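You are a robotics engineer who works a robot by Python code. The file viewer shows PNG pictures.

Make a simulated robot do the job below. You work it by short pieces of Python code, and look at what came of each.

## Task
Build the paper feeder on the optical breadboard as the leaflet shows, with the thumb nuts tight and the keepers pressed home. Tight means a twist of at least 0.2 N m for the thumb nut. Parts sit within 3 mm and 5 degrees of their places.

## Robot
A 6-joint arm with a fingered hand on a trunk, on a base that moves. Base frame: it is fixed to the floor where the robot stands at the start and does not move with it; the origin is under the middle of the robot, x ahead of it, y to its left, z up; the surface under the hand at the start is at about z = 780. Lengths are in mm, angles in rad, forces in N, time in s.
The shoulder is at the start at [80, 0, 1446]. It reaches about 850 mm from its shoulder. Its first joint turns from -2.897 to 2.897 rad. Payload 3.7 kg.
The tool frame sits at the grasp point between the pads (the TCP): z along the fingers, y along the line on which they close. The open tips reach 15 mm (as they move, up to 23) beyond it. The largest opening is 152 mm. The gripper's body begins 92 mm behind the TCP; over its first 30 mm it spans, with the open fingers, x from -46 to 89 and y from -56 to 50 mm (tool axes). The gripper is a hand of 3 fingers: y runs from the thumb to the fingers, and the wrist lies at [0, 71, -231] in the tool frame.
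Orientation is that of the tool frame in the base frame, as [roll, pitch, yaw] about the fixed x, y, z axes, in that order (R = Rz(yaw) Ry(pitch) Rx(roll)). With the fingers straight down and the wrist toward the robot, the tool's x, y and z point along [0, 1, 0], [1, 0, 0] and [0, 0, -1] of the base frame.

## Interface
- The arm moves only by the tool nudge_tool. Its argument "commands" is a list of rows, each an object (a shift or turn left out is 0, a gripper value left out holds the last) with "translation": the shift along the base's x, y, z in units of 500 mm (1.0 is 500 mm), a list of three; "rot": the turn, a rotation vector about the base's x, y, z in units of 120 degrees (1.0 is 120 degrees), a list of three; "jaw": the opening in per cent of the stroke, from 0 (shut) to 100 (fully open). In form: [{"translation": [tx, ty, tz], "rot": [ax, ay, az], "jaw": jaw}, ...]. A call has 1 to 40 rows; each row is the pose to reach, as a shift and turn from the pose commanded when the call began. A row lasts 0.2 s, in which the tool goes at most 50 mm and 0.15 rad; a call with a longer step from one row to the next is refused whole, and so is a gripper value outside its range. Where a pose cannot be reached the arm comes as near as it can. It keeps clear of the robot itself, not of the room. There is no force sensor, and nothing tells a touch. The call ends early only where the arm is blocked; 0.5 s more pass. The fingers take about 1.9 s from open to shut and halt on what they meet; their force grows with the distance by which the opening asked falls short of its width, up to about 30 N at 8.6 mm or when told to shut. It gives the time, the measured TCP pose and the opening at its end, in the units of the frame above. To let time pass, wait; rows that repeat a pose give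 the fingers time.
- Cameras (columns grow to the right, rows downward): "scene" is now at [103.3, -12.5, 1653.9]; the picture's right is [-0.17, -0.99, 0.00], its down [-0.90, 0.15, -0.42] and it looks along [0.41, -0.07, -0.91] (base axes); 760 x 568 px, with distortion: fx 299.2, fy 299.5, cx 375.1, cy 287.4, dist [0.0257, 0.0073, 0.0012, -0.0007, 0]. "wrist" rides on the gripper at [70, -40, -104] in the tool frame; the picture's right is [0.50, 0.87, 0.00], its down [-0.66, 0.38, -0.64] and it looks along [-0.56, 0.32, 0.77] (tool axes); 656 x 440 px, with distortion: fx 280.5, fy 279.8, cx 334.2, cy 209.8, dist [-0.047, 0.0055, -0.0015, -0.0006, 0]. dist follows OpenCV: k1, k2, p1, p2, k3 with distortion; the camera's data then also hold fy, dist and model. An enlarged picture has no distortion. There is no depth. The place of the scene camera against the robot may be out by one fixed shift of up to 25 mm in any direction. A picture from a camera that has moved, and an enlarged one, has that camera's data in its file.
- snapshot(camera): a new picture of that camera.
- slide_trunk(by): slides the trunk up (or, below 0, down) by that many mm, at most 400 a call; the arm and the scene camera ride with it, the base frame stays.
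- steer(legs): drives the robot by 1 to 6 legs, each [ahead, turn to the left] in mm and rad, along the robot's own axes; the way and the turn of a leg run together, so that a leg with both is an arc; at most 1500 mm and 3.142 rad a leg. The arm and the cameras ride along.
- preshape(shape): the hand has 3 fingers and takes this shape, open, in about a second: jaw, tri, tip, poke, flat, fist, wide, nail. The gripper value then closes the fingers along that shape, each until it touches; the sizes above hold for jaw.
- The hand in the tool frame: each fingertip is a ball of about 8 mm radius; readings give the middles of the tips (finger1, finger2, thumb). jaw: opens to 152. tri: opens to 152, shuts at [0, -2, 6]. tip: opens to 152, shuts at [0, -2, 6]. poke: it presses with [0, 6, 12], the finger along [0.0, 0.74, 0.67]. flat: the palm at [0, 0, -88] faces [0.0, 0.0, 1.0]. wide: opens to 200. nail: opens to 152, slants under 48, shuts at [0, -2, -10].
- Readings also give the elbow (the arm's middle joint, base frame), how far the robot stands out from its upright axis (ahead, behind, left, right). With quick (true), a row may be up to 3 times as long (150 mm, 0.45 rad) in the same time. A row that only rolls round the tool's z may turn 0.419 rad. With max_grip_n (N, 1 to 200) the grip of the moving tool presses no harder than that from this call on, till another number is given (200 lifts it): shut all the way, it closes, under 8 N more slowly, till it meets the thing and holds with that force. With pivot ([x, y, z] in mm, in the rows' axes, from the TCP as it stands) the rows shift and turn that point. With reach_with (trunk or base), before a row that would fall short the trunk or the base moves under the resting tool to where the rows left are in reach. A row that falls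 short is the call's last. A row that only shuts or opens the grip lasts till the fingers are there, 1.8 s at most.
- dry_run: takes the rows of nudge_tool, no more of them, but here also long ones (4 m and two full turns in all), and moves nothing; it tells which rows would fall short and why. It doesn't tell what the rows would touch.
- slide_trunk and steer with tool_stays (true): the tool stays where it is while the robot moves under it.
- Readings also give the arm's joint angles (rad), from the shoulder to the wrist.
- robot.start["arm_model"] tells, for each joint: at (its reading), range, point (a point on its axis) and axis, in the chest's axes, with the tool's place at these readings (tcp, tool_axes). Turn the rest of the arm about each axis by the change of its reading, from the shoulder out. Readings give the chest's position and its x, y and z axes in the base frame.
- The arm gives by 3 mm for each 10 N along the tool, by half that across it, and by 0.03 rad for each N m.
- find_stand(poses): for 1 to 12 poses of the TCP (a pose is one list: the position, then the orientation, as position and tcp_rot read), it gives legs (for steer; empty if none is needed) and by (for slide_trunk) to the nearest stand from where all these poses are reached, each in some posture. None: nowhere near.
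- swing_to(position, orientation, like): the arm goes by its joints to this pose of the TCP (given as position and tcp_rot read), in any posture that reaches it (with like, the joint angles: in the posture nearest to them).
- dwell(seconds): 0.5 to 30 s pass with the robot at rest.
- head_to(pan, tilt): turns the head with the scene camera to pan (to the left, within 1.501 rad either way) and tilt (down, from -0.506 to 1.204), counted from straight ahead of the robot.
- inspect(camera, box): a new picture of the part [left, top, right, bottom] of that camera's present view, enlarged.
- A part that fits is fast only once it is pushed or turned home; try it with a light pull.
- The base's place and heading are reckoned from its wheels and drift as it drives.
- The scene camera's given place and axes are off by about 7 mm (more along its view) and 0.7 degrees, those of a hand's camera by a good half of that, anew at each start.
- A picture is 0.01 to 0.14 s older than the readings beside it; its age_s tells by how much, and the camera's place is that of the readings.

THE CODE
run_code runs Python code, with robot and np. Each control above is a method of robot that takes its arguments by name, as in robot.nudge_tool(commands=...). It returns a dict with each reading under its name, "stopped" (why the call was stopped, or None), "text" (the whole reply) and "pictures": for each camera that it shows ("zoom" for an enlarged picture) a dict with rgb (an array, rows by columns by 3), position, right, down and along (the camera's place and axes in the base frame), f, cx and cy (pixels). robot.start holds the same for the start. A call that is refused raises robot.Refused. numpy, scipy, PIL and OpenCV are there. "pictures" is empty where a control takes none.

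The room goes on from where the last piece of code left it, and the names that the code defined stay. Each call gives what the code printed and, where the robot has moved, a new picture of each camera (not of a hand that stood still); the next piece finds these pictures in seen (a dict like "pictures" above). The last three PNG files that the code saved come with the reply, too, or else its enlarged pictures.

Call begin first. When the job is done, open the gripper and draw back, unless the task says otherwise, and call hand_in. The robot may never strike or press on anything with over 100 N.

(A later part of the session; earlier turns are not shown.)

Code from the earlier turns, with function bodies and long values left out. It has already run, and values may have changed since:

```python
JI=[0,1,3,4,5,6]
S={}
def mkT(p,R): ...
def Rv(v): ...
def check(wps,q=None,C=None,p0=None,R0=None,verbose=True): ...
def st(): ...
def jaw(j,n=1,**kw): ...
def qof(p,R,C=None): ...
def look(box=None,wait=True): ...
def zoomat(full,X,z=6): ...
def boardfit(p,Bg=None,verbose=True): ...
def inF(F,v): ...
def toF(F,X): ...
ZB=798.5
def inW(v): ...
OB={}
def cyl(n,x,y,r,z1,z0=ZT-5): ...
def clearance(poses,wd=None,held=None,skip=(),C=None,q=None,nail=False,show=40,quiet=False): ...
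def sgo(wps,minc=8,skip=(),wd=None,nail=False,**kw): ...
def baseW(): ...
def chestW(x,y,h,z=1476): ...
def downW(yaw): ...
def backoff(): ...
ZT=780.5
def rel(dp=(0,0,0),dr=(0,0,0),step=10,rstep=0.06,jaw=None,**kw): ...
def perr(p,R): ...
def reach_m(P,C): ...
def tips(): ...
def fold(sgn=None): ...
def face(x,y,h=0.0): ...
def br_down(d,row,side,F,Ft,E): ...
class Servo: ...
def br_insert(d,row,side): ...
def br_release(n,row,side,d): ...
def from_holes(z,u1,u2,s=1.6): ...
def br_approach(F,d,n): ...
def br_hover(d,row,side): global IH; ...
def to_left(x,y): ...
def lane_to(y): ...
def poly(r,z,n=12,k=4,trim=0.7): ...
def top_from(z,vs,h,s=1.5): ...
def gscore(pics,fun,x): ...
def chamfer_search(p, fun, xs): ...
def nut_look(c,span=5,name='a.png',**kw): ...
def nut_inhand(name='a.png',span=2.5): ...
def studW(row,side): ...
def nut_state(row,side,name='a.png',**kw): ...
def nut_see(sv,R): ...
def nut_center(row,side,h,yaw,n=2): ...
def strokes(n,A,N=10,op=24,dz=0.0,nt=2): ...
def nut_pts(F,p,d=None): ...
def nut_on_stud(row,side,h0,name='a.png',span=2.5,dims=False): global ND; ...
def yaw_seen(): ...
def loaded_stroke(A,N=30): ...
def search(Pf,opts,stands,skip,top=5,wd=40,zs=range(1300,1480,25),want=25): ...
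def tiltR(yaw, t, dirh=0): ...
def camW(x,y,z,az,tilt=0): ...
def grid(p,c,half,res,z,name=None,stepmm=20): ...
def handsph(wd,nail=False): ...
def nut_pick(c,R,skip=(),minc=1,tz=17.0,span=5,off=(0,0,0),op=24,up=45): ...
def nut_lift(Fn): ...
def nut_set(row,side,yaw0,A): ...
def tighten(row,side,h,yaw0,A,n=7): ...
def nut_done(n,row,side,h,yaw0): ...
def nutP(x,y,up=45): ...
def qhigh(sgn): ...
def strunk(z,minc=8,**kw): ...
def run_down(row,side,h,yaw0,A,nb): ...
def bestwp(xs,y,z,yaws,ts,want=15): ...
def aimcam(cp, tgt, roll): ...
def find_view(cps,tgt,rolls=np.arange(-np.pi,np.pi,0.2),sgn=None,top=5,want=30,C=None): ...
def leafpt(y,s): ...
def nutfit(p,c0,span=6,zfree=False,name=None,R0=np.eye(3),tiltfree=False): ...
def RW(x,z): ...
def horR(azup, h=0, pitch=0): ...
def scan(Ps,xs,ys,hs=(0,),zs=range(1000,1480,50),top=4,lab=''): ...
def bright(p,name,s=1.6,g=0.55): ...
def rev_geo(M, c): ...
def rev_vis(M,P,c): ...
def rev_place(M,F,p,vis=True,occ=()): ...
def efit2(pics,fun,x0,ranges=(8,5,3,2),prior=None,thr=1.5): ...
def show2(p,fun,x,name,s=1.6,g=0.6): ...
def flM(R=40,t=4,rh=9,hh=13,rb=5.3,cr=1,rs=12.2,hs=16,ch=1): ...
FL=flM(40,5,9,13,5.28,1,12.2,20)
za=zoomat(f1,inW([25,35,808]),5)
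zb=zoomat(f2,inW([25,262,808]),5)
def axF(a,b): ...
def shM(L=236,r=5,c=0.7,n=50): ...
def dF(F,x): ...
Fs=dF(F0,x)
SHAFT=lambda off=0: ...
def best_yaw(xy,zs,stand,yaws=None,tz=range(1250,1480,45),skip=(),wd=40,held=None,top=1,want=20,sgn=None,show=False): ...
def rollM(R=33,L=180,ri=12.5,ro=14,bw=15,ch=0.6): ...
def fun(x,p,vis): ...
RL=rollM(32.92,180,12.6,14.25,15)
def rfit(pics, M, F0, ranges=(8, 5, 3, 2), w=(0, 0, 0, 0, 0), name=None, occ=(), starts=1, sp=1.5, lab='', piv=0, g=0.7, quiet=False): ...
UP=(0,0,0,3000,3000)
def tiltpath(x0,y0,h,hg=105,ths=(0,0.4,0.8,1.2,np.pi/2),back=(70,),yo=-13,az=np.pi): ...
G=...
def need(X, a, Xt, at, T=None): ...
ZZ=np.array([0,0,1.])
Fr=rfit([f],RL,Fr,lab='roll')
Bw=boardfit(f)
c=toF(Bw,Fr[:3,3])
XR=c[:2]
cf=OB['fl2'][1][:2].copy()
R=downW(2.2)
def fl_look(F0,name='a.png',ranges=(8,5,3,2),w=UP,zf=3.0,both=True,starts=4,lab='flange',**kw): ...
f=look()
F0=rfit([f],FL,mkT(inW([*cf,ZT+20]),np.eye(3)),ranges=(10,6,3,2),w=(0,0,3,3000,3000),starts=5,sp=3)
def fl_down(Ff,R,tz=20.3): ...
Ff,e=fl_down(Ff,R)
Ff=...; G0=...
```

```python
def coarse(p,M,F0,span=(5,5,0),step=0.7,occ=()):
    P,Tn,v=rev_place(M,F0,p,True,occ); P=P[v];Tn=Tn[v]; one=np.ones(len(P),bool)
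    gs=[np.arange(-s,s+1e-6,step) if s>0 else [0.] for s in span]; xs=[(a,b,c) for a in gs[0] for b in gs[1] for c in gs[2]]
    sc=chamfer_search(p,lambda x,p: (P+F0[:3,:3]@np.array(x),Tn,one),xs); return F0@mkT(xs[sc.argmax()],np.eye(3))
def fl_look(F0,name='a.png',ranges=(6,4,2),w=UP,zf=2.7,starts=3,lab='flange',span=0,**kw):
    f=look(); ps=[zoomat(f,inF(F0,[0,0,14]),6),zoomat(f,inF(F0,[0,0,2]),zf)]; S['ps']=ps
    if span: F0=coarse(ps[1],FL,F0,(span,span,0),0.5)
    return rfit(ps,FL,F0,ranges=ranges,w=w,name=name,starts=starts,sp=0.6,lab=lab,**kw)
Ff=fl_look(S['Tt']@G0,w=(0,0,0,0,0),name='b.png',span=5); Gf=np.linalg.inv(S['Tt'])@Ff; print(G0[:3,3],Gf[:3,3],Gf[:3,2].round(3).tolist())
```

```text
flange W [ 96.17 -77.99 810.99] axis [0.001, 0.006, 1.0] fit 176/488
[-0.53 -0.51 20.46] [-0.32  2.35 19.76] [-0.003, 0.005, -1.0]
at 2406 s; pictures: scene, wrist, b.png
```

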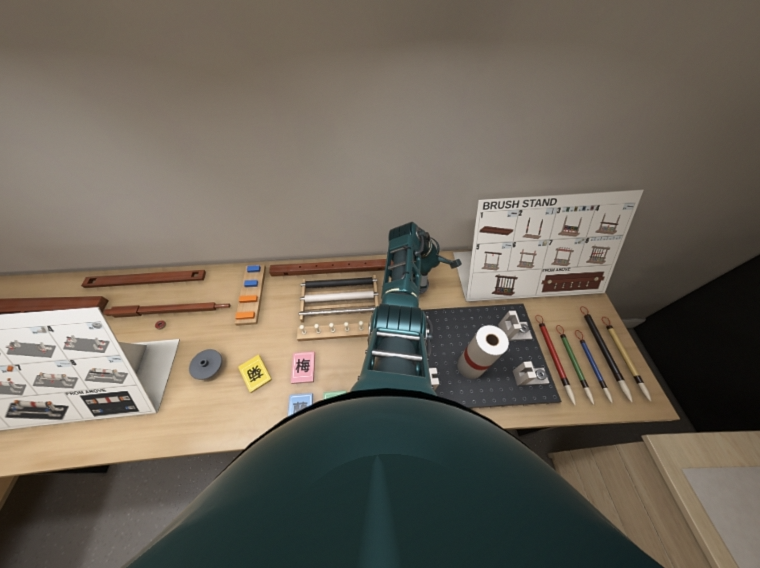

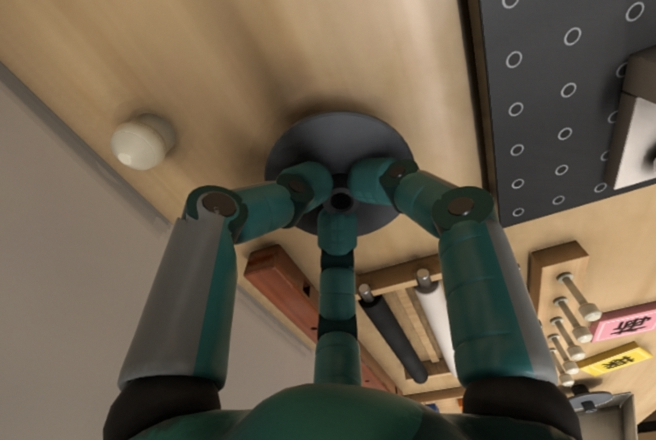

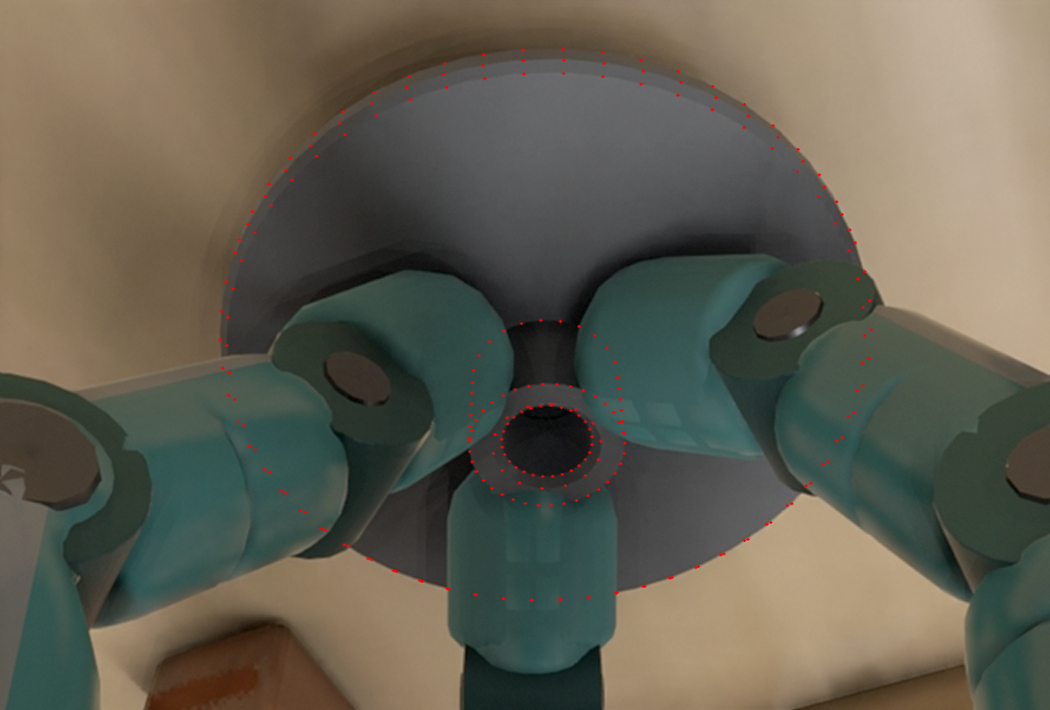

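```python
OB.pop('fl2'); FLH=np.array([[30*np.cos(a),2+30*np.sin(a),17,11] for a in np.arange(0,6.28,0.6)]+[[0,2,28,13]]); S['held']=FLH
sgo([(inW([90,-80,930]),downW(2.2))],skip=['table']); strunk(1476)
wps=[(inW([20,-100,1070]),downW(2.0)),(inW([-120,-170,1065]),downW(1.7)),(inW([*XR,1052]),downW(1.65))]
check(wps); sgo(wps,step=25,minc=10)
def roll_flange(name='a.png',refit=True):
    global Gf
    f=look(); Bw=boardfit(f,verbose=False); Ff=S['Tt']@Gf
    if refit: Ff=fl_look(Ff,w=(0,0,0,0,0),name=None,quiet=True); Gf=np.linalg.inv(S['Tt'])@Ff
    Fb=Bw@mkT([*XR,90],np.eye(3)); z=zoomat(f,inF(Fb,[0,0,30]),2.3); Fr=rfit([f,z],RL,Fb,w=(0,0,20,3000,3000),occ=[(FL,Ff)],name=name,ranges=(5,3,2),quiet=True)
    Ft=Fr@mkT([0,0,90],np.eye(3)); print('roll on board',toF(Bw,Fr[:3,3]),'boss end rel. core mouth',toF(Ft,inF(Ff,[0,0,-20])),'tilt',(Ft[:3,:3].T@Ff[:3,2])[:2].round(3).tolist(),'in hand',Gf[:3,3])
    return Ff,Ft
Ff,Ft=roll_flange()
```

```text
clear: 
wp [ 506. -563. 1070.] q [ 0.19  0.5   1.64 -0.52 -1.64 -2.43] marg 0.37 elbow [ 271. -393. 1190.] wrist [ 488. -495. 1301.]
wp [ 355. -607. 1065.] q [ 0.46  0.27  2.   -0.55 -1.77 -2.48] marg 0.24 elbow [ 190. -392. 1153.] wrist [ 359. -536. 1296.]
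wp [ 311. -616. 1052.] q [ 0.56  0.19  2.07 -0.52 -1.73 -2.5 ] marg 0.25 elbow [ 163. -383. 1144.] wrist [ 318. -545. 1283.]
margin 0.24 jump 0.11
clear: roll 32(held@25)
roll on board [-162.41 -186.31   90.  ] boss end rel. core mouth [-2.01  2.68 34.12] tilt [0.001, -0.016] in hand [-0.2   2.32 19.59]
at 2414 s; pictures: scene, wrist, a.png
```

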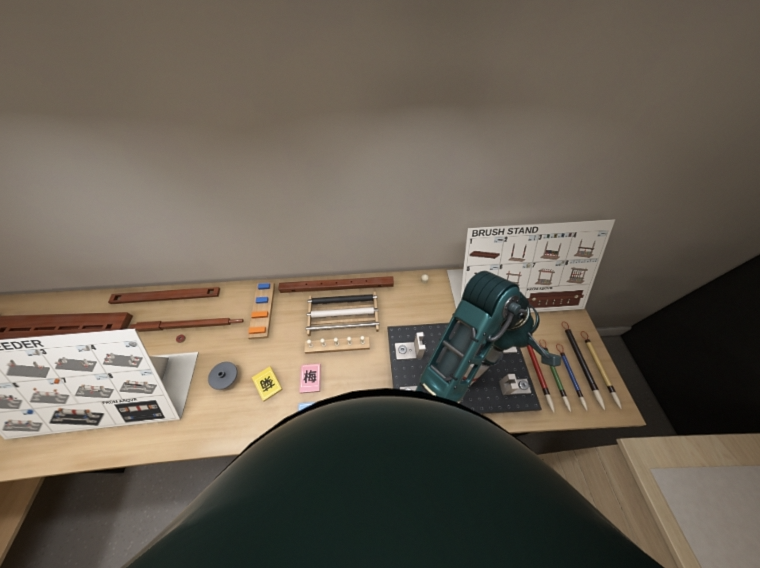

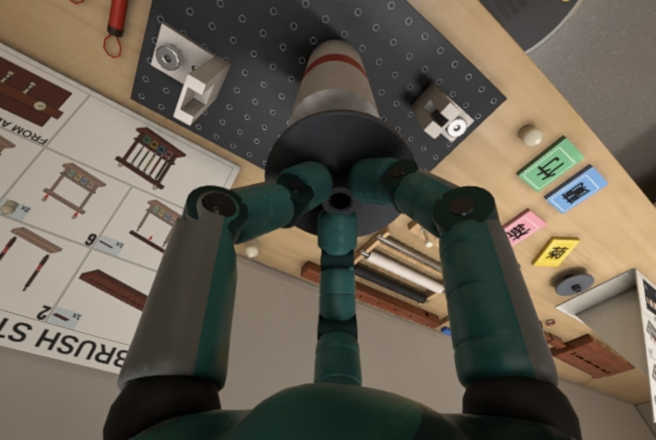

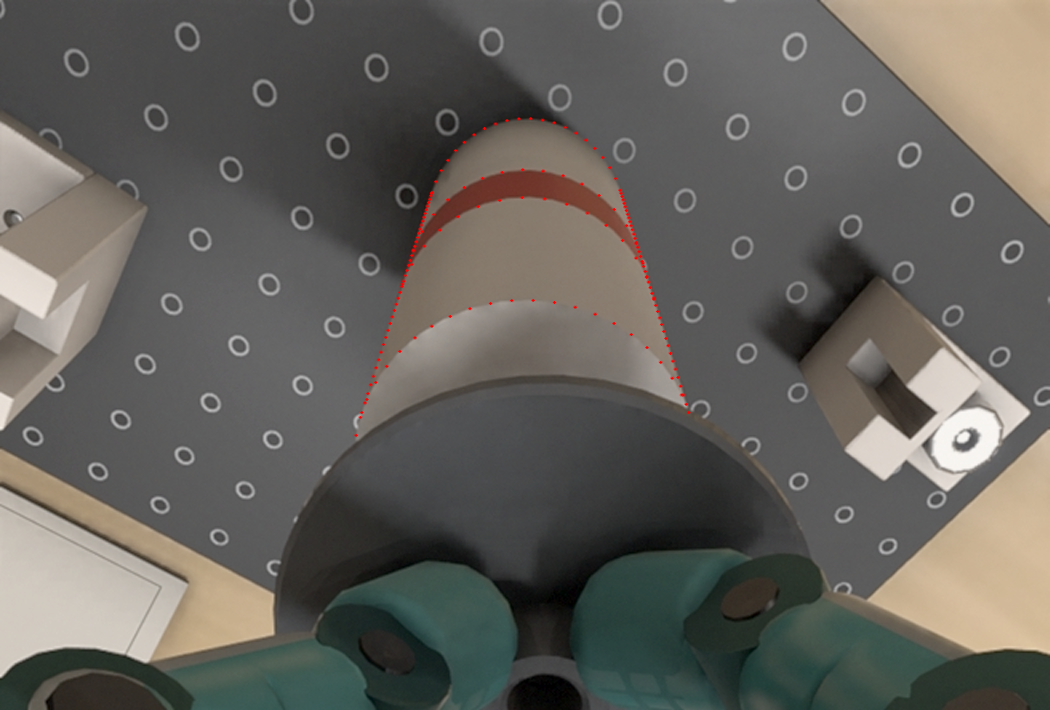

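```python
def nd(): return need(inF(Ff,[0,0,-20]),Ff[:3,2],Ft[:3,3],Ft[:3,2])
dp,dr=nd(); rel(dp+[0,0,12],dr,step=8)
sv=Servo()
for h in (5,3):
    Ff,Ft=roll_flange(refit=False); sv.see(*nd()); sv.move([0,0,h],step=3)
Ff,Ft=roll_flange(); sv.see(*nd())
for h in (-4,-12):
    sv.move([0,0,h],step=2); Ff,Ft=roll_flange(); print('cmd',h)
    if toF(Ft,inF(Ff,[0,0,-20]))[2]>h+1.8: break
```

```text
roll on board [-162.34 -186.17   90.01] boss end rel. core mouth [ 0.63  0.52 11.3 ] tilt [0.003, -0.006] in hand [-0.2   2.32 19.59]
roll on board [-162.32 -186.24   90.01] boss end rel. core mouth [-0.13 -0.57  6.59] tilt [0.003, 0.002] in hand [-0.2   2.32 19.59]
roll on board [-162.29 -186.22   90.01] boss end rel. core mouth [-0.6  -0.81  3.51] tilt [-0.009, 0.016] in hand [-0.16  2.27 19.58]
roll on board [-161.94 -186.59   90.  ] boss end rel. core mouth [ 1.14 -0.35 -3.16] tilt [-0.009, 0.01] in hand [-0.13  2.3  19.62]
cmd -4
roll on board [-162.32 -186.23   90.  ] boss end rel. core mouth [  0.58  -0.05 -11.69] tilt [-0.008, 0.005] in hand [-0.14  2.27 19.63]
cmd -12
at 2424 s; pictures: scene, wrist, a.png
```

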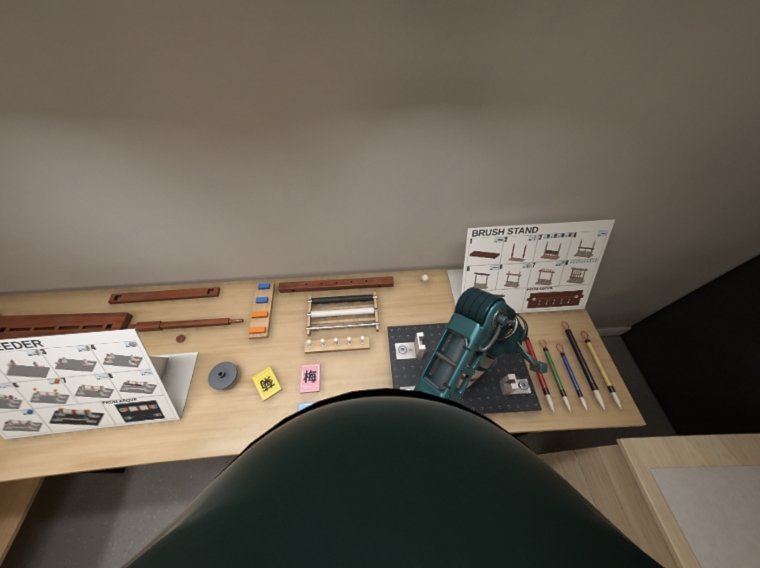

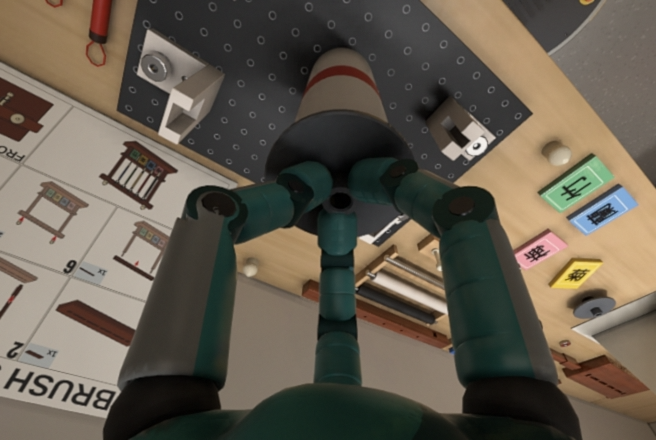

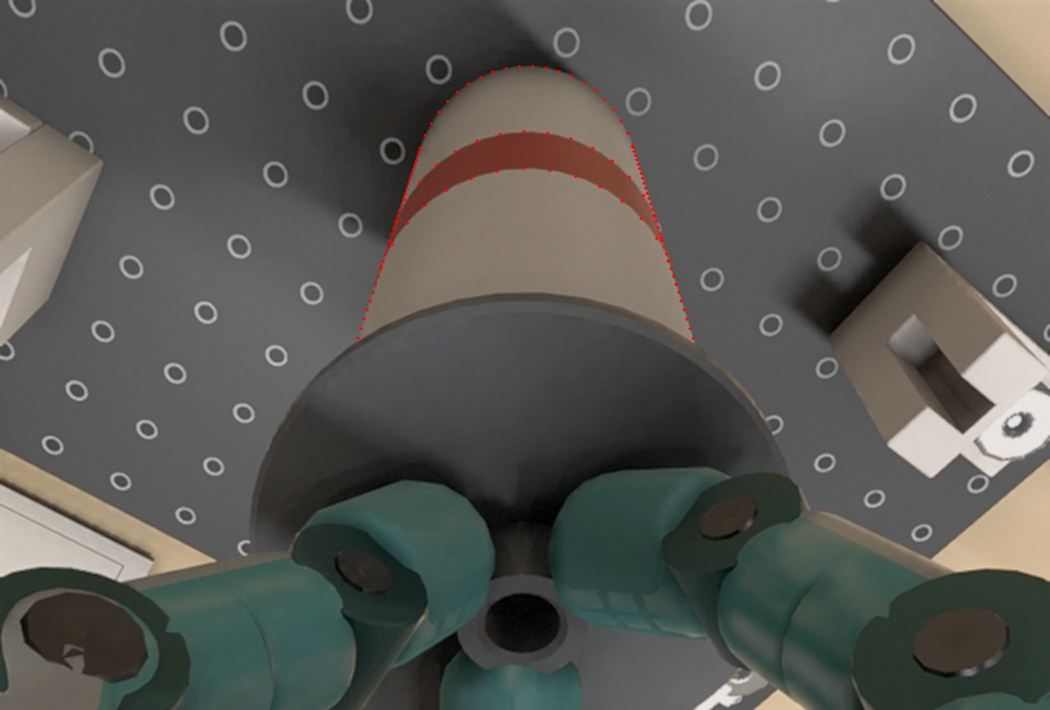

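```python
sv.move([0,0,-17],step=2); Ff,Ft=roll_flange(); jaw(25); S['held']=None
Ff=fl_look(Ft@mkT([0,0,1],np.eye(3)),w=(0,0,0,0,0),name='b.png',ranges=(12,8,4,2),starts=4); f=S['full']; Bw=boardfit(f,verbose=False); print(toF(Bw,Ff[:3,3]))
```

```text
roll on board [-162.43 -186.32   90.  ] boss end rel. core mouth [  0.35  -0.28 -16.95] tilt [-0.011, 0.006] in hand [-0.18  2.25 19.65]
flange W [-162.27 -186.14  978.18] axis [0.001, -0.002, 1.0] fit 244/488
[-162.29 -186.22  180.11]
at 2428 s; pictures: scene, wrist, a.png, b.png
```

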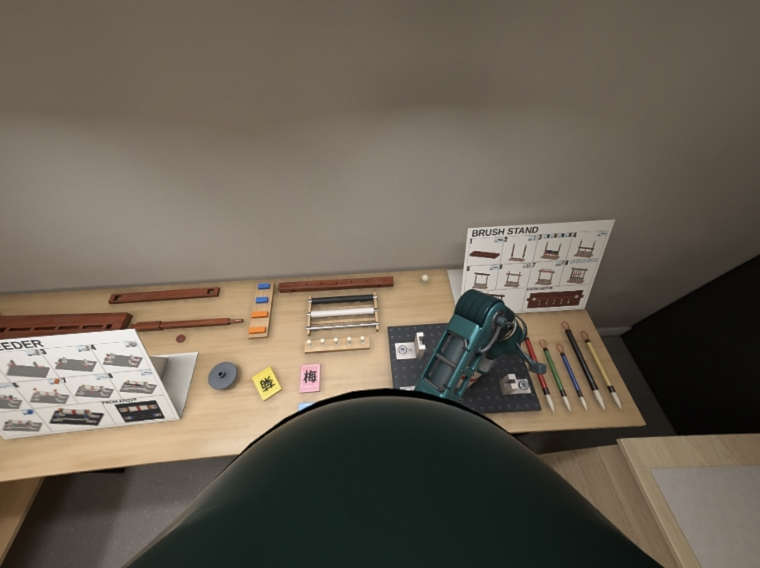

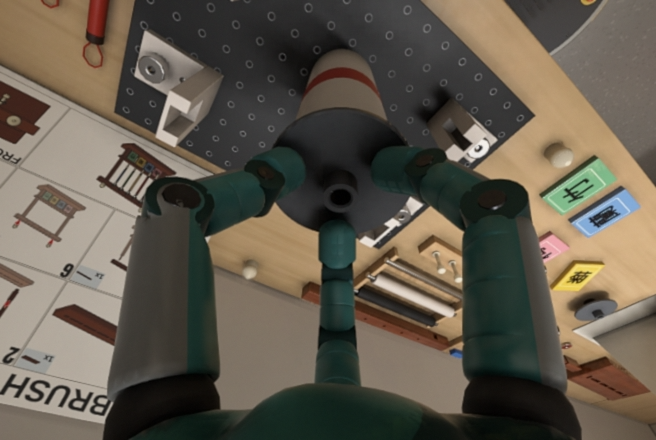

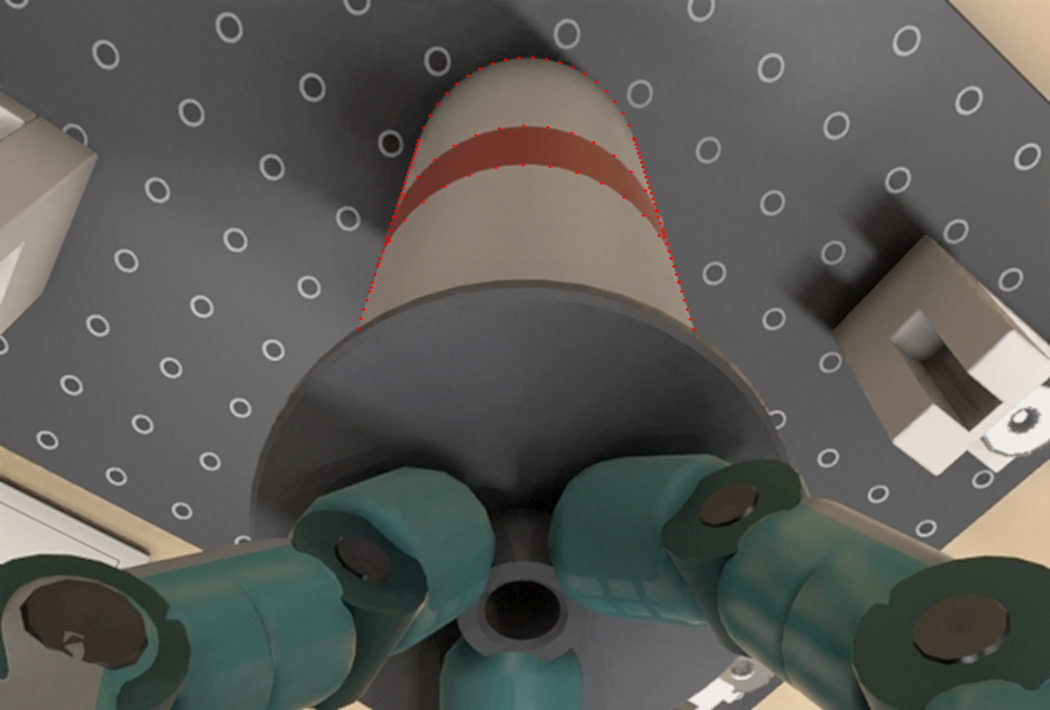

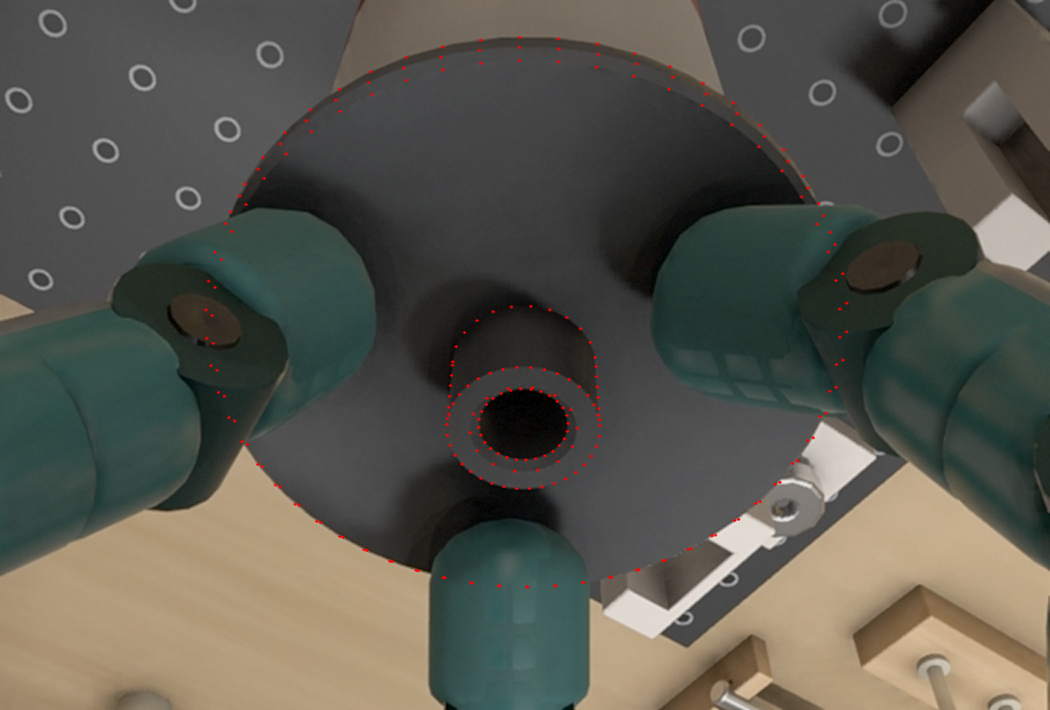

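```python
rel([0,0,55],step=15); cyl('flB',*XR,40,ZB+198,ZB+178)
for stand in [(-509,78,-0.07),(-560,150,0),(-600,100,0),(-600,250,0),(-650,0,0),(-560,-50,0),(-500,200,0),(-700,-187,0)]:
    print(stand,'coax',best_yaw(XR,(1012,1120,1222),stand,tz=(1476,),skip=['roll','flB'],top=2),'pick',best_yaw((19.5,154),(804,900),stand,yaws=[np.pi],tz=range(1200,1480,25),skip=['shaft'],wd=28))
for h in (-0.3,0,0.3):
    R=horR(0,h); Ps=[(inW([-112,508,z])-R@[0,-4,6],R) for z in (898.5,960)]
    o=scan(Ps,(-500,-560,-620,-680),(0,80,160,240,320),zs=range(1200,1480,40),top=3,lab='h %.1f'%h); clearance(Ps,C=chestW(*o[0][1:]),wd=30)
```

```text
(-509, 78, -0.07) coax [] pick [(0.13, 2.0, 3.14, 1475.0)]
(-560, 150, 0) coax [] pick []
(-600, 100, 0) coax [] pick []
(-600, 250, 0) coax [(0.28, 149.0, 1.7, 1476.0), (0.26, 150.0, 2.9, 1476.0)] pick [(0.1, 2.0, 3.14, 1400.0)]
(-650, 0, 0) coax [] pick [(0.15, 2.0, 3.14, 1275.0)]
(-560, -50, 0) coax [] pick [(0.33, 2.0, 3.14, 1375.0)]
(-500, 200, 0) coax [] pick []
(-700, -187, 0) coax [] pick []
h -0.3 [0.33, -680.0, 240.0, 0.0, 1200.0] [[-0.84, 0.18, 1.63, -1.1, -0.5, 2.62], [-0.84, 0.22, 1.81, -0.81, -0.63, 2.28]]
h -0.3 [0.28, -620.0, 240.0, 0.0, 1400.0] [[-0.98, 0.3, 0.63, -2.32, -0.84, -2.2], [-0.98, 0.13, 1.16, -1.97, -0.64, -2.65]]
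h -0.3 [0.22, -620.0, 240.0, 0.0, 1200.0] [[-0.98, 0.07, 1.77, -1.18, -0.63, 2.67], [-0.98, 0.12, 1.95, -0.94, -0.75, 2.36]]
clear: leaf1 15(th2@0), fl1 26(f22@0)
h 0.0 [0.37, -680.0, 160.0, 0.0, 1200.0] [[-0.83, 0.22, 1.58, -0.53, -0.26, 2.08], [-0.83, 0.26, 1.76, -0.29, -0.46, 1.83]]
h 0.0 [0.37, -680.0, 160.0, 0.0, 1240.0] [[-0.83, 0.22, 1.43, -1.05, -0.15, 2.62], [-0.83, 0.23, 1.65, -0.41, -0.33, 1.96]]
h 0.0 [0.37, -680.0, 160.0, 0.0, 1280.0] [[-0.83, 0.24, 1.25, -2.17, -0.16, -2.54], [-0.83, 0.22, 1.51, -0.7, -0.2, 2.26]]
clear: fl1 26(f22@0), leaf1 27(th2@0)
h 0.3 [0.67, -680.0, 0.0, 0.0, 1200.0] [[-0.91, 0.52, 1.09, 1.1, -0.1, 0.47], [-0.91, 0.53, 1.32, 0.31, -0.29, 1.27]]
h 0.3 [0.55, -620.0, 0.0, 0.0, 1200.0] [[-1.02, 0.4, 1.3, -0.18, -0.13, 1.75], [-1.02, 0.42, 1.5, -0.07, -0.35, 1.64]]
h 0.3 [0.47, -680.0, 80.0, 0.0, 1240.0] [[-0.79, 0.32, 1.27, 1.46, -0.21, 0.11], [-0.79, 0.32, 1.5, 0.7, -0.33, 0.9]]
clear: fl1 26(f22@0)
at 2429 s; pictures: scene, wrist
```

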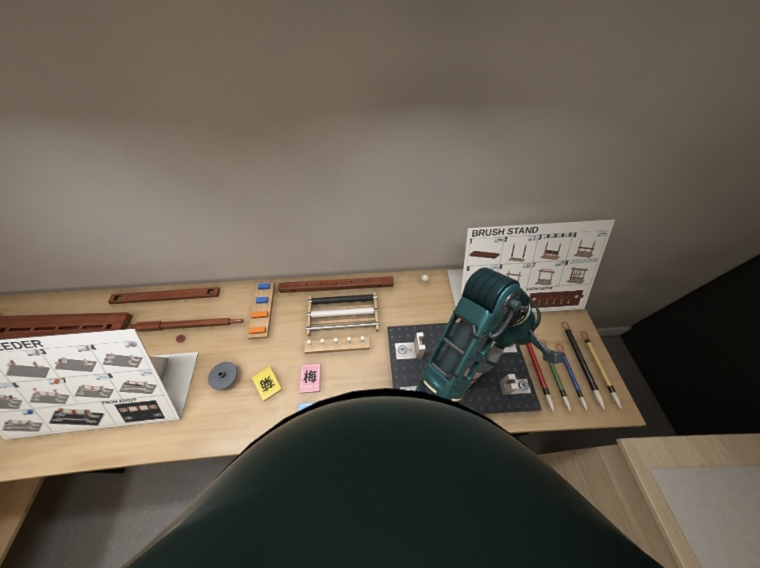

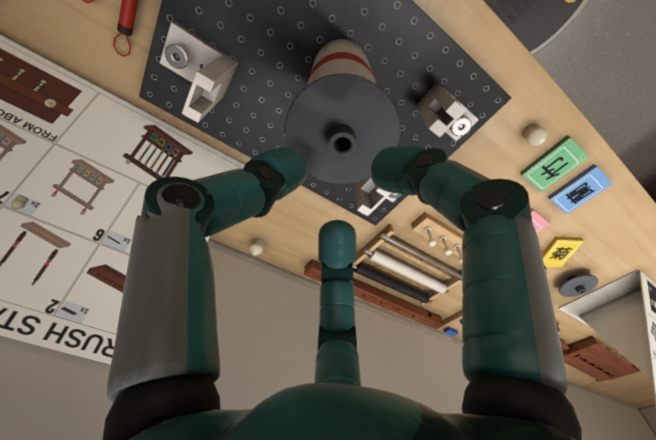

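```python
def scan2(Pf,opts,stands,zs,top=8,wd=30,skip=(),held=None,want=20,q6min=0.45):
    out=[]
    for o in opts:
        Ps=Pf(o)
        for s_ in stands:
            for z in zs:
                C=chestW(*s_,z); m=9; qs=[]
                for P in Ps:
                    a,q=reach_m(P,C); m=min(m,a)
                    if m<0.05: break
                    m=min(m,abs(q[5])-q6min+0.2); qs.append(q)
                if m>0.05 and all(np.abs(qs[i+1]-qs[i]).max()<1.6 for i in range(len(qs)-1)): out.append((m,o,s_,z,qs))
    out.sort(key=lambda a:-a[0]); res=[]
    for m,o,s_,z,qs in out[:300]:
        c=clearance(Pf(o),C=chestW(*s_,z),wd=wd,skip=skip,held=held,quiet=True); res.append((min(c,want)/want*0.6+min(m,0.45),m,c,o,s_,z,qs))
    res.sort(key=lambda a:-a[0])
    for r_ in res[:top]: print('m %.2f c %.0f'%r_[1:3],np.round(r_[3],2),r_[4],r_[5],r_[6][0][JI].round(2).tolist(),r_[6][-1][JI].round(2).tolist())
    return res
Pf=lambda h: [(inW([-112,508,z])-horR(0,h)@[0,-4,6],horR(0,h)) for z in (898.5,960)]
for stn in [(-600,250,0),(-560,-50,0),(-620,0,0),(-620,100,0),(-640,200,0)]:
    print(stn); res=scan2(Pf,np.arange(-0.6,1.7,0.15),[stn],range(1100,1480,25),top=3)
```

```text
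(-600, 250, 0)
m 0.31 c 26 1.05 (-600, 250, 0) 1200 [-0.04, 0.17, 1.64, 1.6, -1.7, 0.24] [-0.04, 0.21, 1.83, 1.63, -1.69, 0.47]
m 0.30 c 26 1.05 (-600, 250, 0) 1225 [-0.04, 0.17, 1.55, 1.59, -1.7, 0.15] [-0.04, 0.19, 1.76, 1.62, -1.7, 0.38]
m 0.30 c 26 1.05 (-600, 250, 0) 1350 [-0.04, 0.28, 0.9, 1.52, -1.69, -0.4] [-0.04, 0.19, 1.28, 1.56, -1.7, -0.1]
(-560, -50, 0)
m 0.69 c 26 1.2 (-560, -50, 0) 1200 [-0.72, 0.54, 1.05, 1.56, -1.18, 0.03] [-0.72, 0.55, 1.28, 1.46, -1.19, 0.28]
m 0.61 c 26 1.05 (-560, -50, 0) 1225 [-0.79, 0.47, 1.1, 1.58, -0.96, -0.01] [-0.79, 0.46, 1.34, 1.41, -0.98, 0.28]
m 0.61 c 20 1.05 (-560, -50, 0) 1175 [-0.79, 0.46, 1.3, 1.44, -0.97, 0.23] [-0.79, 0.49, 1.48, 1.31, -1.02, 0.48]
(-620, 0, 0)
m 0.66 c 26 1.2 (-620, 0, 0) 1175 [-0.56, 0.61, 1.03, 1.55, -1.34, 0.07] [-0.56, 0.62, 1.25, 1.5, -1.35, 0.3]
m 0.66 c 23 1.05 (-620, 0, 0) 1150 [-0.62, 0.51, 1.3, 1.46, -1.15, 0.27] [-0.62, 0.55, 1.47, 1.37, -1.18, 0.49]
m 0.66 c 26 1.05 (-620, 0, 0) 1200 [-0.62, 0.51, 1.12, 1.54, -1.13, 0.06] [-0.62, 0.51, 1.34, 1.44, -1.15, 0.31]
(-620, 100, 0)
m 0.49 c 23 1.05 (-620, 100, 0) 1175 [-0.42, 0.34, 1.49, 1.51, -1.34, 0.27] [-0.42, 0.39, 1.66, 1.46, -1.36, 0.48]
m 0.49 c 26 1.05 (-620, 100, 0) 1300 [-0.42, 0.4, 0.91, 1.63, -1.34, -0.27] [-0.42, 0.34, 1.25, 1.57, -1.33, 0.02]
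m 0.49 c 20 -0.15 (-620, 100, 0) 1100 [-1.11, 0.41, 1.68, -0.91, -0.74, 2.33] [-1.11, 0.49, 1.79, -0.77, -0.88, 2.12]
(-640, 200, 0)
m 0.42 c 23 1.05 (-640, 200, 0) 1175 [-0.16, 0.32, 1.53, 1.57, -1.58, 0.27] [-0.16, 0.36, 1.7, 1.58, -1.58, 0.49]
m 0.42 c 26 1.05 (-640, 200, 0) 1200 [-0.16, 0.31, 1.45, 1.57, -1.58, 0.18] [-0.16, 0.34, 1.64, 1.58, -1.58, 0.4]
m 0.42 c 26 1.05 (-640, 200, 0) 1275 [-0.16, 0.33, 1.12, 1.57, -1.58, -0.12] [-0.16, 0.31, 1.4, 1.57, -1.58, 0.13]
at 2429 s; pictures: none, as the robot has not moved
```

```python
jaw(19); fold(1); backoff(); lane_to(-55); face(-560,-60)
stand=tuple(baseW()); print(best_yaw((19.5,154),(804,900),stand,yaws=[np.pi],tz=range(1200,1480,25),skip=['shaft'],wd=28,top=3))
print(best_yaw((-112,508),(880,),stand,tz=(1376,1476),sgn=1,top=3))
```

```text
clear: 
reloc: 429 of 1412, turn 0.0122, shift [ 4.47 12.2 ] at [-61. 149.] spread [133. 410.]
reloc: 493 of 1655, turn -0.0003, shift [-3.17 -0.12] at [-75. 126.] spread [137. 414.]
base W [-557.69  -54.75   -0.02]
[(0.35, 2.0, 3.14, 1375.0), (0.32, 2.0, 3.14, 1350.0), (0.29, 2.0, 3.14, 1325.0)]
[]
at 2447 s; pictures: scene, wrist
```

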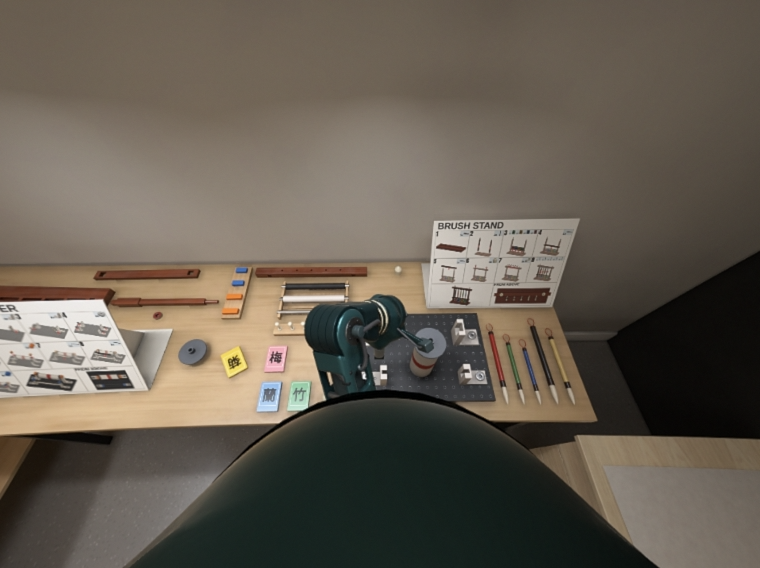

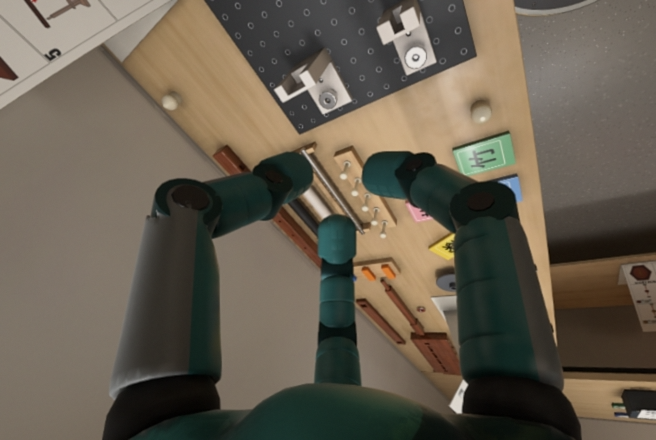

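```python
SH=shM(235.6)
sgo([(inW([-40,100,1060]),tiltR(2.7,.1)),(inW([19.5,154,930]),downW(np.pi))]); strunk(1372)
f0=look(); Fs=axF(inW([23.5,36.5,798]),inW([23.5,272,798])); Fs=coarse(f0,SH,Fs,(6,0,0),0.5)
Fs=rfit([f0],SH,Fs,ranges=(4,3,2),w=(0,3,1,500,0),name='a.png',lab='shaft')
sgo([(inW([19.5,154,850]),downW(np.pi))],minc=5)
f=look(); za=zoomat(f,inF(Fs,[0,0,112]),6); zb=zoomat(f,inF(Fs,[0,0,-10]),4)
Fs=rfit([f0,f],SH,Fs,ranges=(4,3,2),w=(0,0.5,0.5,100,0),lab='shaft'); Fs=rfit([f0,f,zb,za],SH,Fs,ranges=(6,3,2),w=(0,0.5,0.5,100,0),name='b.png',lab='shaft')
```

```text
Traceback (most recent call last):
  File "code187", line 3, in <module>
    sgo([(inW([-40,100,1060]),tiltR(2.7,.1)),(inW([19.5,154,930]),downW(np.pi))]); strunk(1372)
    ~~~^^^^^^^^^^^^^^^^^^^^^^^^^^^^^^^^^^^^^^^^^^^^^^^^^^^^^^^^^^^^^^^^^^^^^^^^^^
  File "code42", line 50, in sgo
    c=clearance(dense(wps),wd=wd,held=S.get('held'),skip=skip,nail=nail)
  File "code42", line 34, in clearance
    so=aik(Ci@mkT(p,R))
  File "code9", line 6, in aik
    W=T[:3,3]+T[:3,:3]@WT-SH
      ~~~~~~~~~~~~~~~~~~~^~~
TypeError: unsupported operand type(s) for -: 'float' and 'dict'
at 2447 s; pictures: none, as the robot has not moved
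```

```python
SHM=SH
SH=np.array([79.9,0.1,0.1])
print(qof(S['p'],S['R']),S['q'])
import types,dis,builtins
def gl(co):
    s={i.argval for i in dis.get_instructions(co) if i.opname=='LOAD_GLOBAL'}
    for c_ in co.co_consts:
        if isinstance(c_,types.CodeType): s|=gl(c_)
    return s
use={}
for k_,v_ in list(globals().items()):
    if isinstance(v_,types.FunctionType) and v_.__code__.co_filename.startswith('code') and v_.__name__!='<lambda>':
        for g_ in gl(v_.__code__):
            if g_ in globals() and not callable(globals()[g_]) and not isinstance(globals()[g_],types.ModuleType): use.setdefault(g_,[]).append(k_)
for k_,v_ in use.items(): print(k_,type(globals()[k_]).__name__,v_[:5])
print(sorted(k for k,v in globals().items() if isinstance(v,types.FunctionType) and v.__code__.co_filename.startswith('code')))
```

```text
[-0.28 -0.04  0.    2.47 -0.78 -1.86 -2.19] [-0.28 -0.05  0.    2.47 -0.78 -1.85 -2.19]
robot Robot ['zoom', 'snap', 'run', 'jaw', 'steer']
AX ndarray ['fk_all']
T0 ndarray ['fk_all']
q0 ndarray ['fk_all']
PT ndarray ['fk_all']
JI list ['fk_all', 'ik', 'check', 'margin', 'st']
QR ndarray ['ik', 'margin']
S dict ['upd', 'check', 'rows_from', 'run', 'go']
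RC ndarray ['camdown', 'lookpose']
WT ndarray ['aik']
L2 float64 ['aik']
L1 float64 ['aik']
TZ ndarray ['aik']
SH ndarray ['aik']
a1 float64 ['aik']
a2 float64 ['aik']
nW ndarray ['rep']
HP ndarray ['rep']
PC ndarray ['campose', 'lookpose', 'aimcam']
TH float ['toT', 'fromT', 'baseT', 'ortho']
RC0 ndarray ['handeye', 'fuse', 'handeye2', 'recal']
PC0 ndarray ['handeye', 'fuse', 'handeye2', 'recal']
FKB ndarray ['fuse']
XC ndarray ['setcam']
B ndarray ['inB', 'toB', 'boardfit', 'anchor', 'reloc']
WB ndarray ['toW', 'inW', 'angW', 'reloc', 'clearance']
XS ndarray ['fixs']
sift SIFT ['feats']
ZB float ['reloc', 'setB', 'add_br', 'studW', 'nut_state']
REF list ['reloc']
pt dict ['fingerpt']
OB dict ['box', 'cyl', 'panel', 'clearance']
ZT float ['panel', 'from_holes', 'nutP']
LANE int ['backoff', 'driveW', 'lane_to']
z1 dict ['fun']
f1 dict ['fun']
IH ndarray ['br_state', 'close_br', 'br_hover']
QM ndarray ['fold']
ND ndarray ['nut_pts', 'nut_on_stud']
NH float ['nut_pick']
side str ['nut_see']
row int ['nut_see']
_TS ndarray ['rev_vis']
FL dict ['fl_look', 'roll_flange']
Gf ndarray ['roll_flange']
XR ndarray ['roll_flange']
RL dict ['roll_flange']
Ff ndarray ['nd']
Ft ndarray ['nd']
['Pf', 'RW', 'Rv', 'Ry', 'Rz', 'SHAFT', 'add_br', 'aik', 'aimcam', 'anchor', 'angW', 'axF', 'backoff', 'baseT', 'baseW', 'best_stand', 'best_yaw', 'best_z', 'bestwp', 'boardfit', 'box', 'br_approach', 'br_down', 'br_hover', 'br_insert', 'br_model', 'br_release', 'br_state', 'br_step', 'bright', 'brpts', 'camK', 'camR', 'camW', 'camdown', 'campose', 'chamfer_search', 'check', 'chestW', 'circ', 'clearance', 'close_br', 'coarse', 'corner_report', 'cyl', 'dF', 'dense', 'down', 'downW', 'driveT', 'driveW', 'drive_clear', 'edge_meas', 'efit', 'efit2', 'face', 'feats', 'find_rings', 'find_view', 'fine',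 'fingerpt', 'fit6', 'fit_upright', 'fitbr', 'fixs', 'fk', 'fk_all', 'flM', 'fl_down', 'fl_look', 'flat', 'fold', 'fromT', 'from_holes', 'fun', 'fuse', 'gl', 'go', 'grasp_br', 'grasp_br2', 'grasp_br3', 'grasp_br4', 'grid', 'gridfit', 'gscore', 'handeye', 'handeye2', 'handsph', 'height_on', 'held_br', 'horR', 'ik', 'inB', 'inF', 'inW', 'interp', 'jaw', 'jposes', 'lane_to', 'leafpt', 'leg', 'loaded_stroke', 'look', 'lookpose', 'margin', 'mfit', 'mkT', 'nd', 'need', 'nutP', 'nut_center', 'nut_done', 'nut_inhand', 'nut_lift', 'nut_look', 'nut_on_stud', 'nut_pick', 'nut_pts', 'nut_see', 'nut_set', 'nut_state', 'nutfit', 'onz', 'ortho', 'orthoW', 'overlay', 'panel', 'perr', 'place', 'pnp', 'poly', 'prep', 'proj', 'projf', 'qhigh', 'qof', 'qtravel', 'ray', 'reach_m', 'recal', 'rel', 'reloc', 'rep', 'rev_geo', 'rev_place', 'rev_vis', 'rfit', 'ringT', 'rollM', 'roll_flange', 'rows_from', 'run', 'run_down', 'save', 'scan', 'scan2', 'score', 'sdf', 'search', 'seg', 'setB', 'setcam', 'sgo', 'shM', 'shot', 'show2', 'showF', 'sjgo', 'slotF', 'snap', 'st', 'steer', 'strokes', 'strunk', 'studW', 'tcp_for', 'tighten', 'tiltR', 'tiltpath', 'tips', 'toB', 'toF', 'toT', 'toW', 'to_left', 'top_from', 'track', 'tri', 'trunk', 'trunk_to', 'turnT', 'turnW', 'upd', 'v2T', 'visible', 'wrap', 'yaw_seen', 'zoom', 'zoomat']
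at 2447 s; pictures: none, as the robot has not moved
```

```python
wps=[(inW([-40,100,1060]),tiltR(2.7,.1)),(inW([19.5,154,930]),downW(np.pi))]; check(wps); sgo(wps); strunk(1372)
f0=look(); Fs=axF(inW([23.5,36.5,798]),inW([23.5,272,798])); Fs=coarse(f0,SHM,Fs,(6,0,0),0.5)
Fs=rfit([f0],SHM,Fs,ranges=(4,3,2),w=(0,3,1,500,0),name='a.png',lab='shaft')
sgo([(inW([19.5,154,850]),downW(np.pi))],minc=5)
f=look(); za=zoomat(f,inF(Fs,[0,0,112]),6); zb=zoomat(f,inF(Fs,[0,0,-10]),4)
Fs=rfit([f0,f],SHM,Fs,ranges=(4,3,2),w=(0,0.5,0.5,100,0),lab='shaft'); Fs=rfit([f0,f,za,zb],SHM,Fs,ranges=(6,3,2),w=(0,0.5,0.5,100,0),name='b.png',lab='shaft')
```

```text
wp [ 486. -344. 1060.] q [-0.5   0.38  1.76 -0.58 -1.57 -2.37] marg 0.13 elbow [ 179. -375. 1172.] wrist [ 406. -300. 1283.]
wp [ 554. -300.  930.] q [-0.47  0.58  0.94 -0.37 -0.91 -2.55] marg 0.45 elbow [ 235. -363. 1209.] wrist [ 484. -289. 1161.]
margin 0.13 jump 0.11
clear: 
shaft W [ 29.6  154.25 797.97] axis [-0.004, 1.0, 0.0] fit 52/139
clear: pegs 26(f10@5), white 33(th0@5), shaft 34(f10@5)
shaft W [ 29.97 153.78 801.75] axis [-0.005, 1.0, -0.003] fit 96/269
shaft W [ 29.98 152.61 802.03] axis [-0.007, 1.0, -0.011] fit 98/533
at 2454 s; pictures: scene, wrist, a.png, b.png
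```

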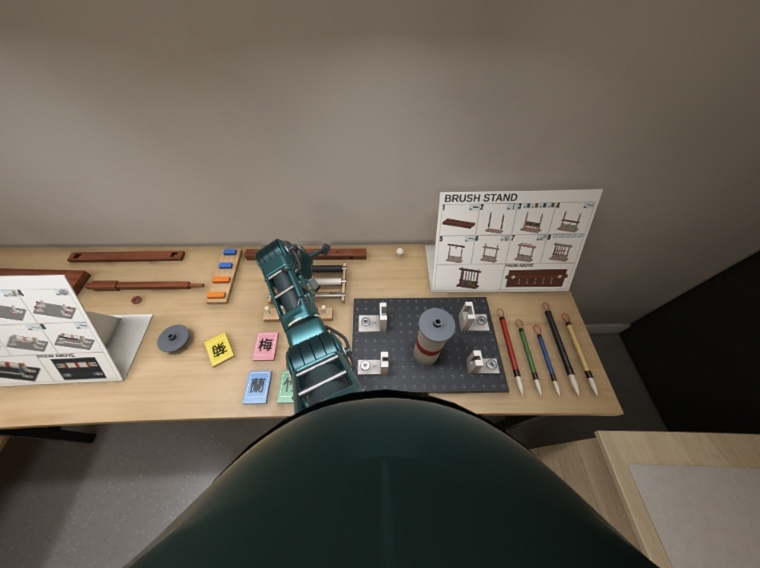

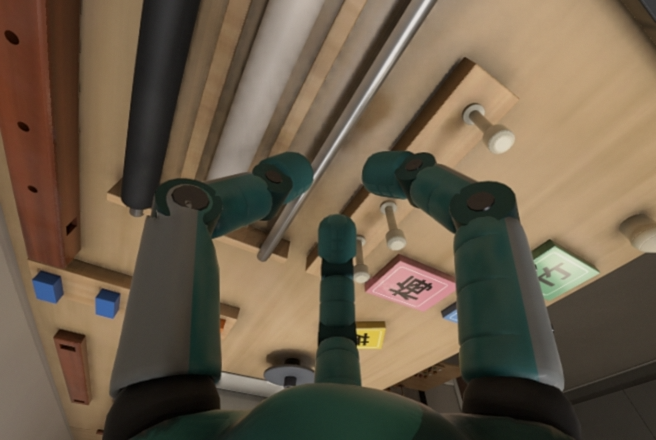

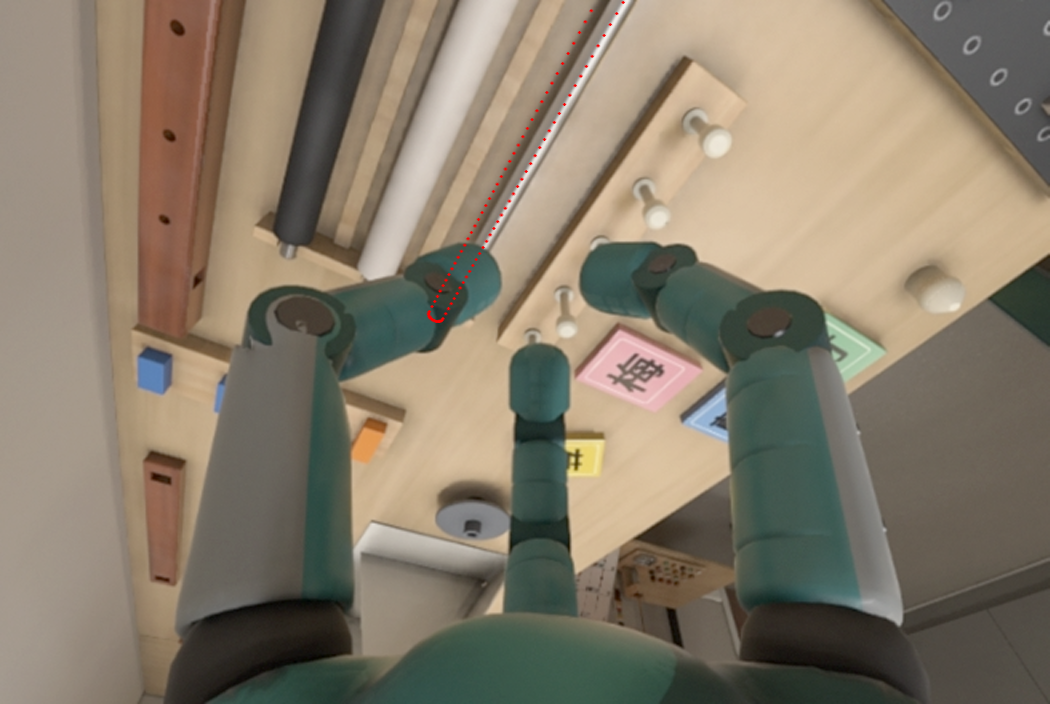

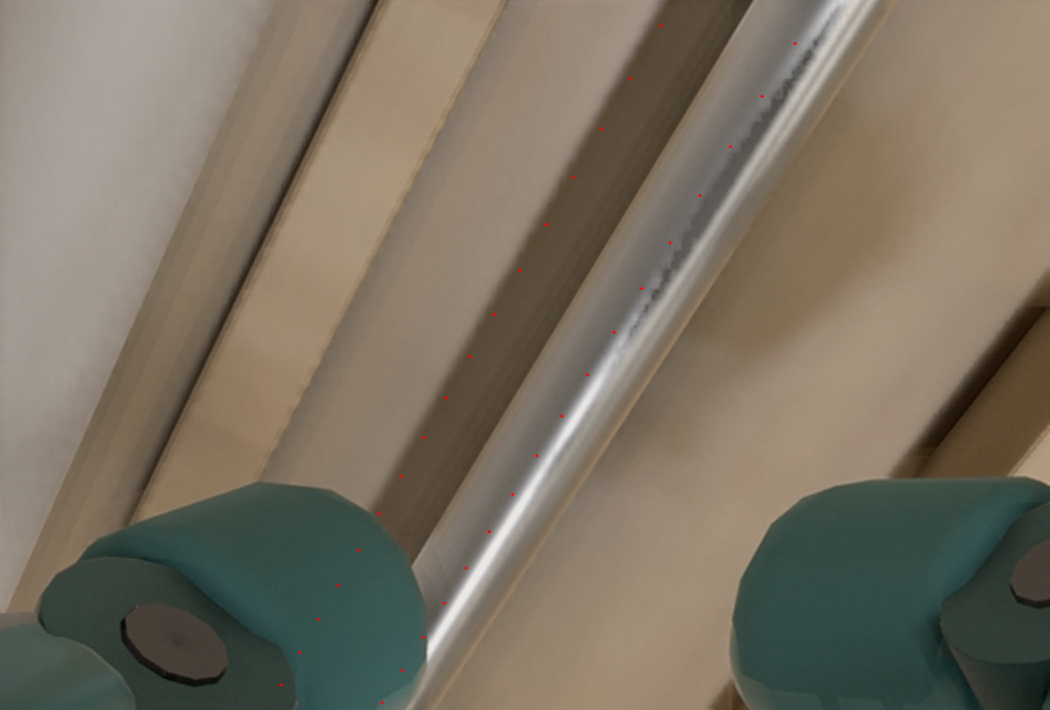

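```python
Fs=axF(inW([23.5,36.5,798]),inW([23.5,272,798]))
fun=lambda x,p,vis: rev_place(SHM,Fs,p,vis); show2(zb,fun,0,'a.png',g=0.9)
Fs=rfit([f,za,zb],SHM,Fs,ranges=(5,3,2),w=(0,1,0.5,300,0),name='b.png',lab='shaft',g=0.9,starts=6,sp=0.6); show2(za,fun,0,'c.png',g=0.9)
```

```text
shaft W [ 23.86 154.54 798.95] axis [-0.004, 1.0, -0.0] fit 127/399
at 2454 s; pictures: a.png, b.png, c.png
```

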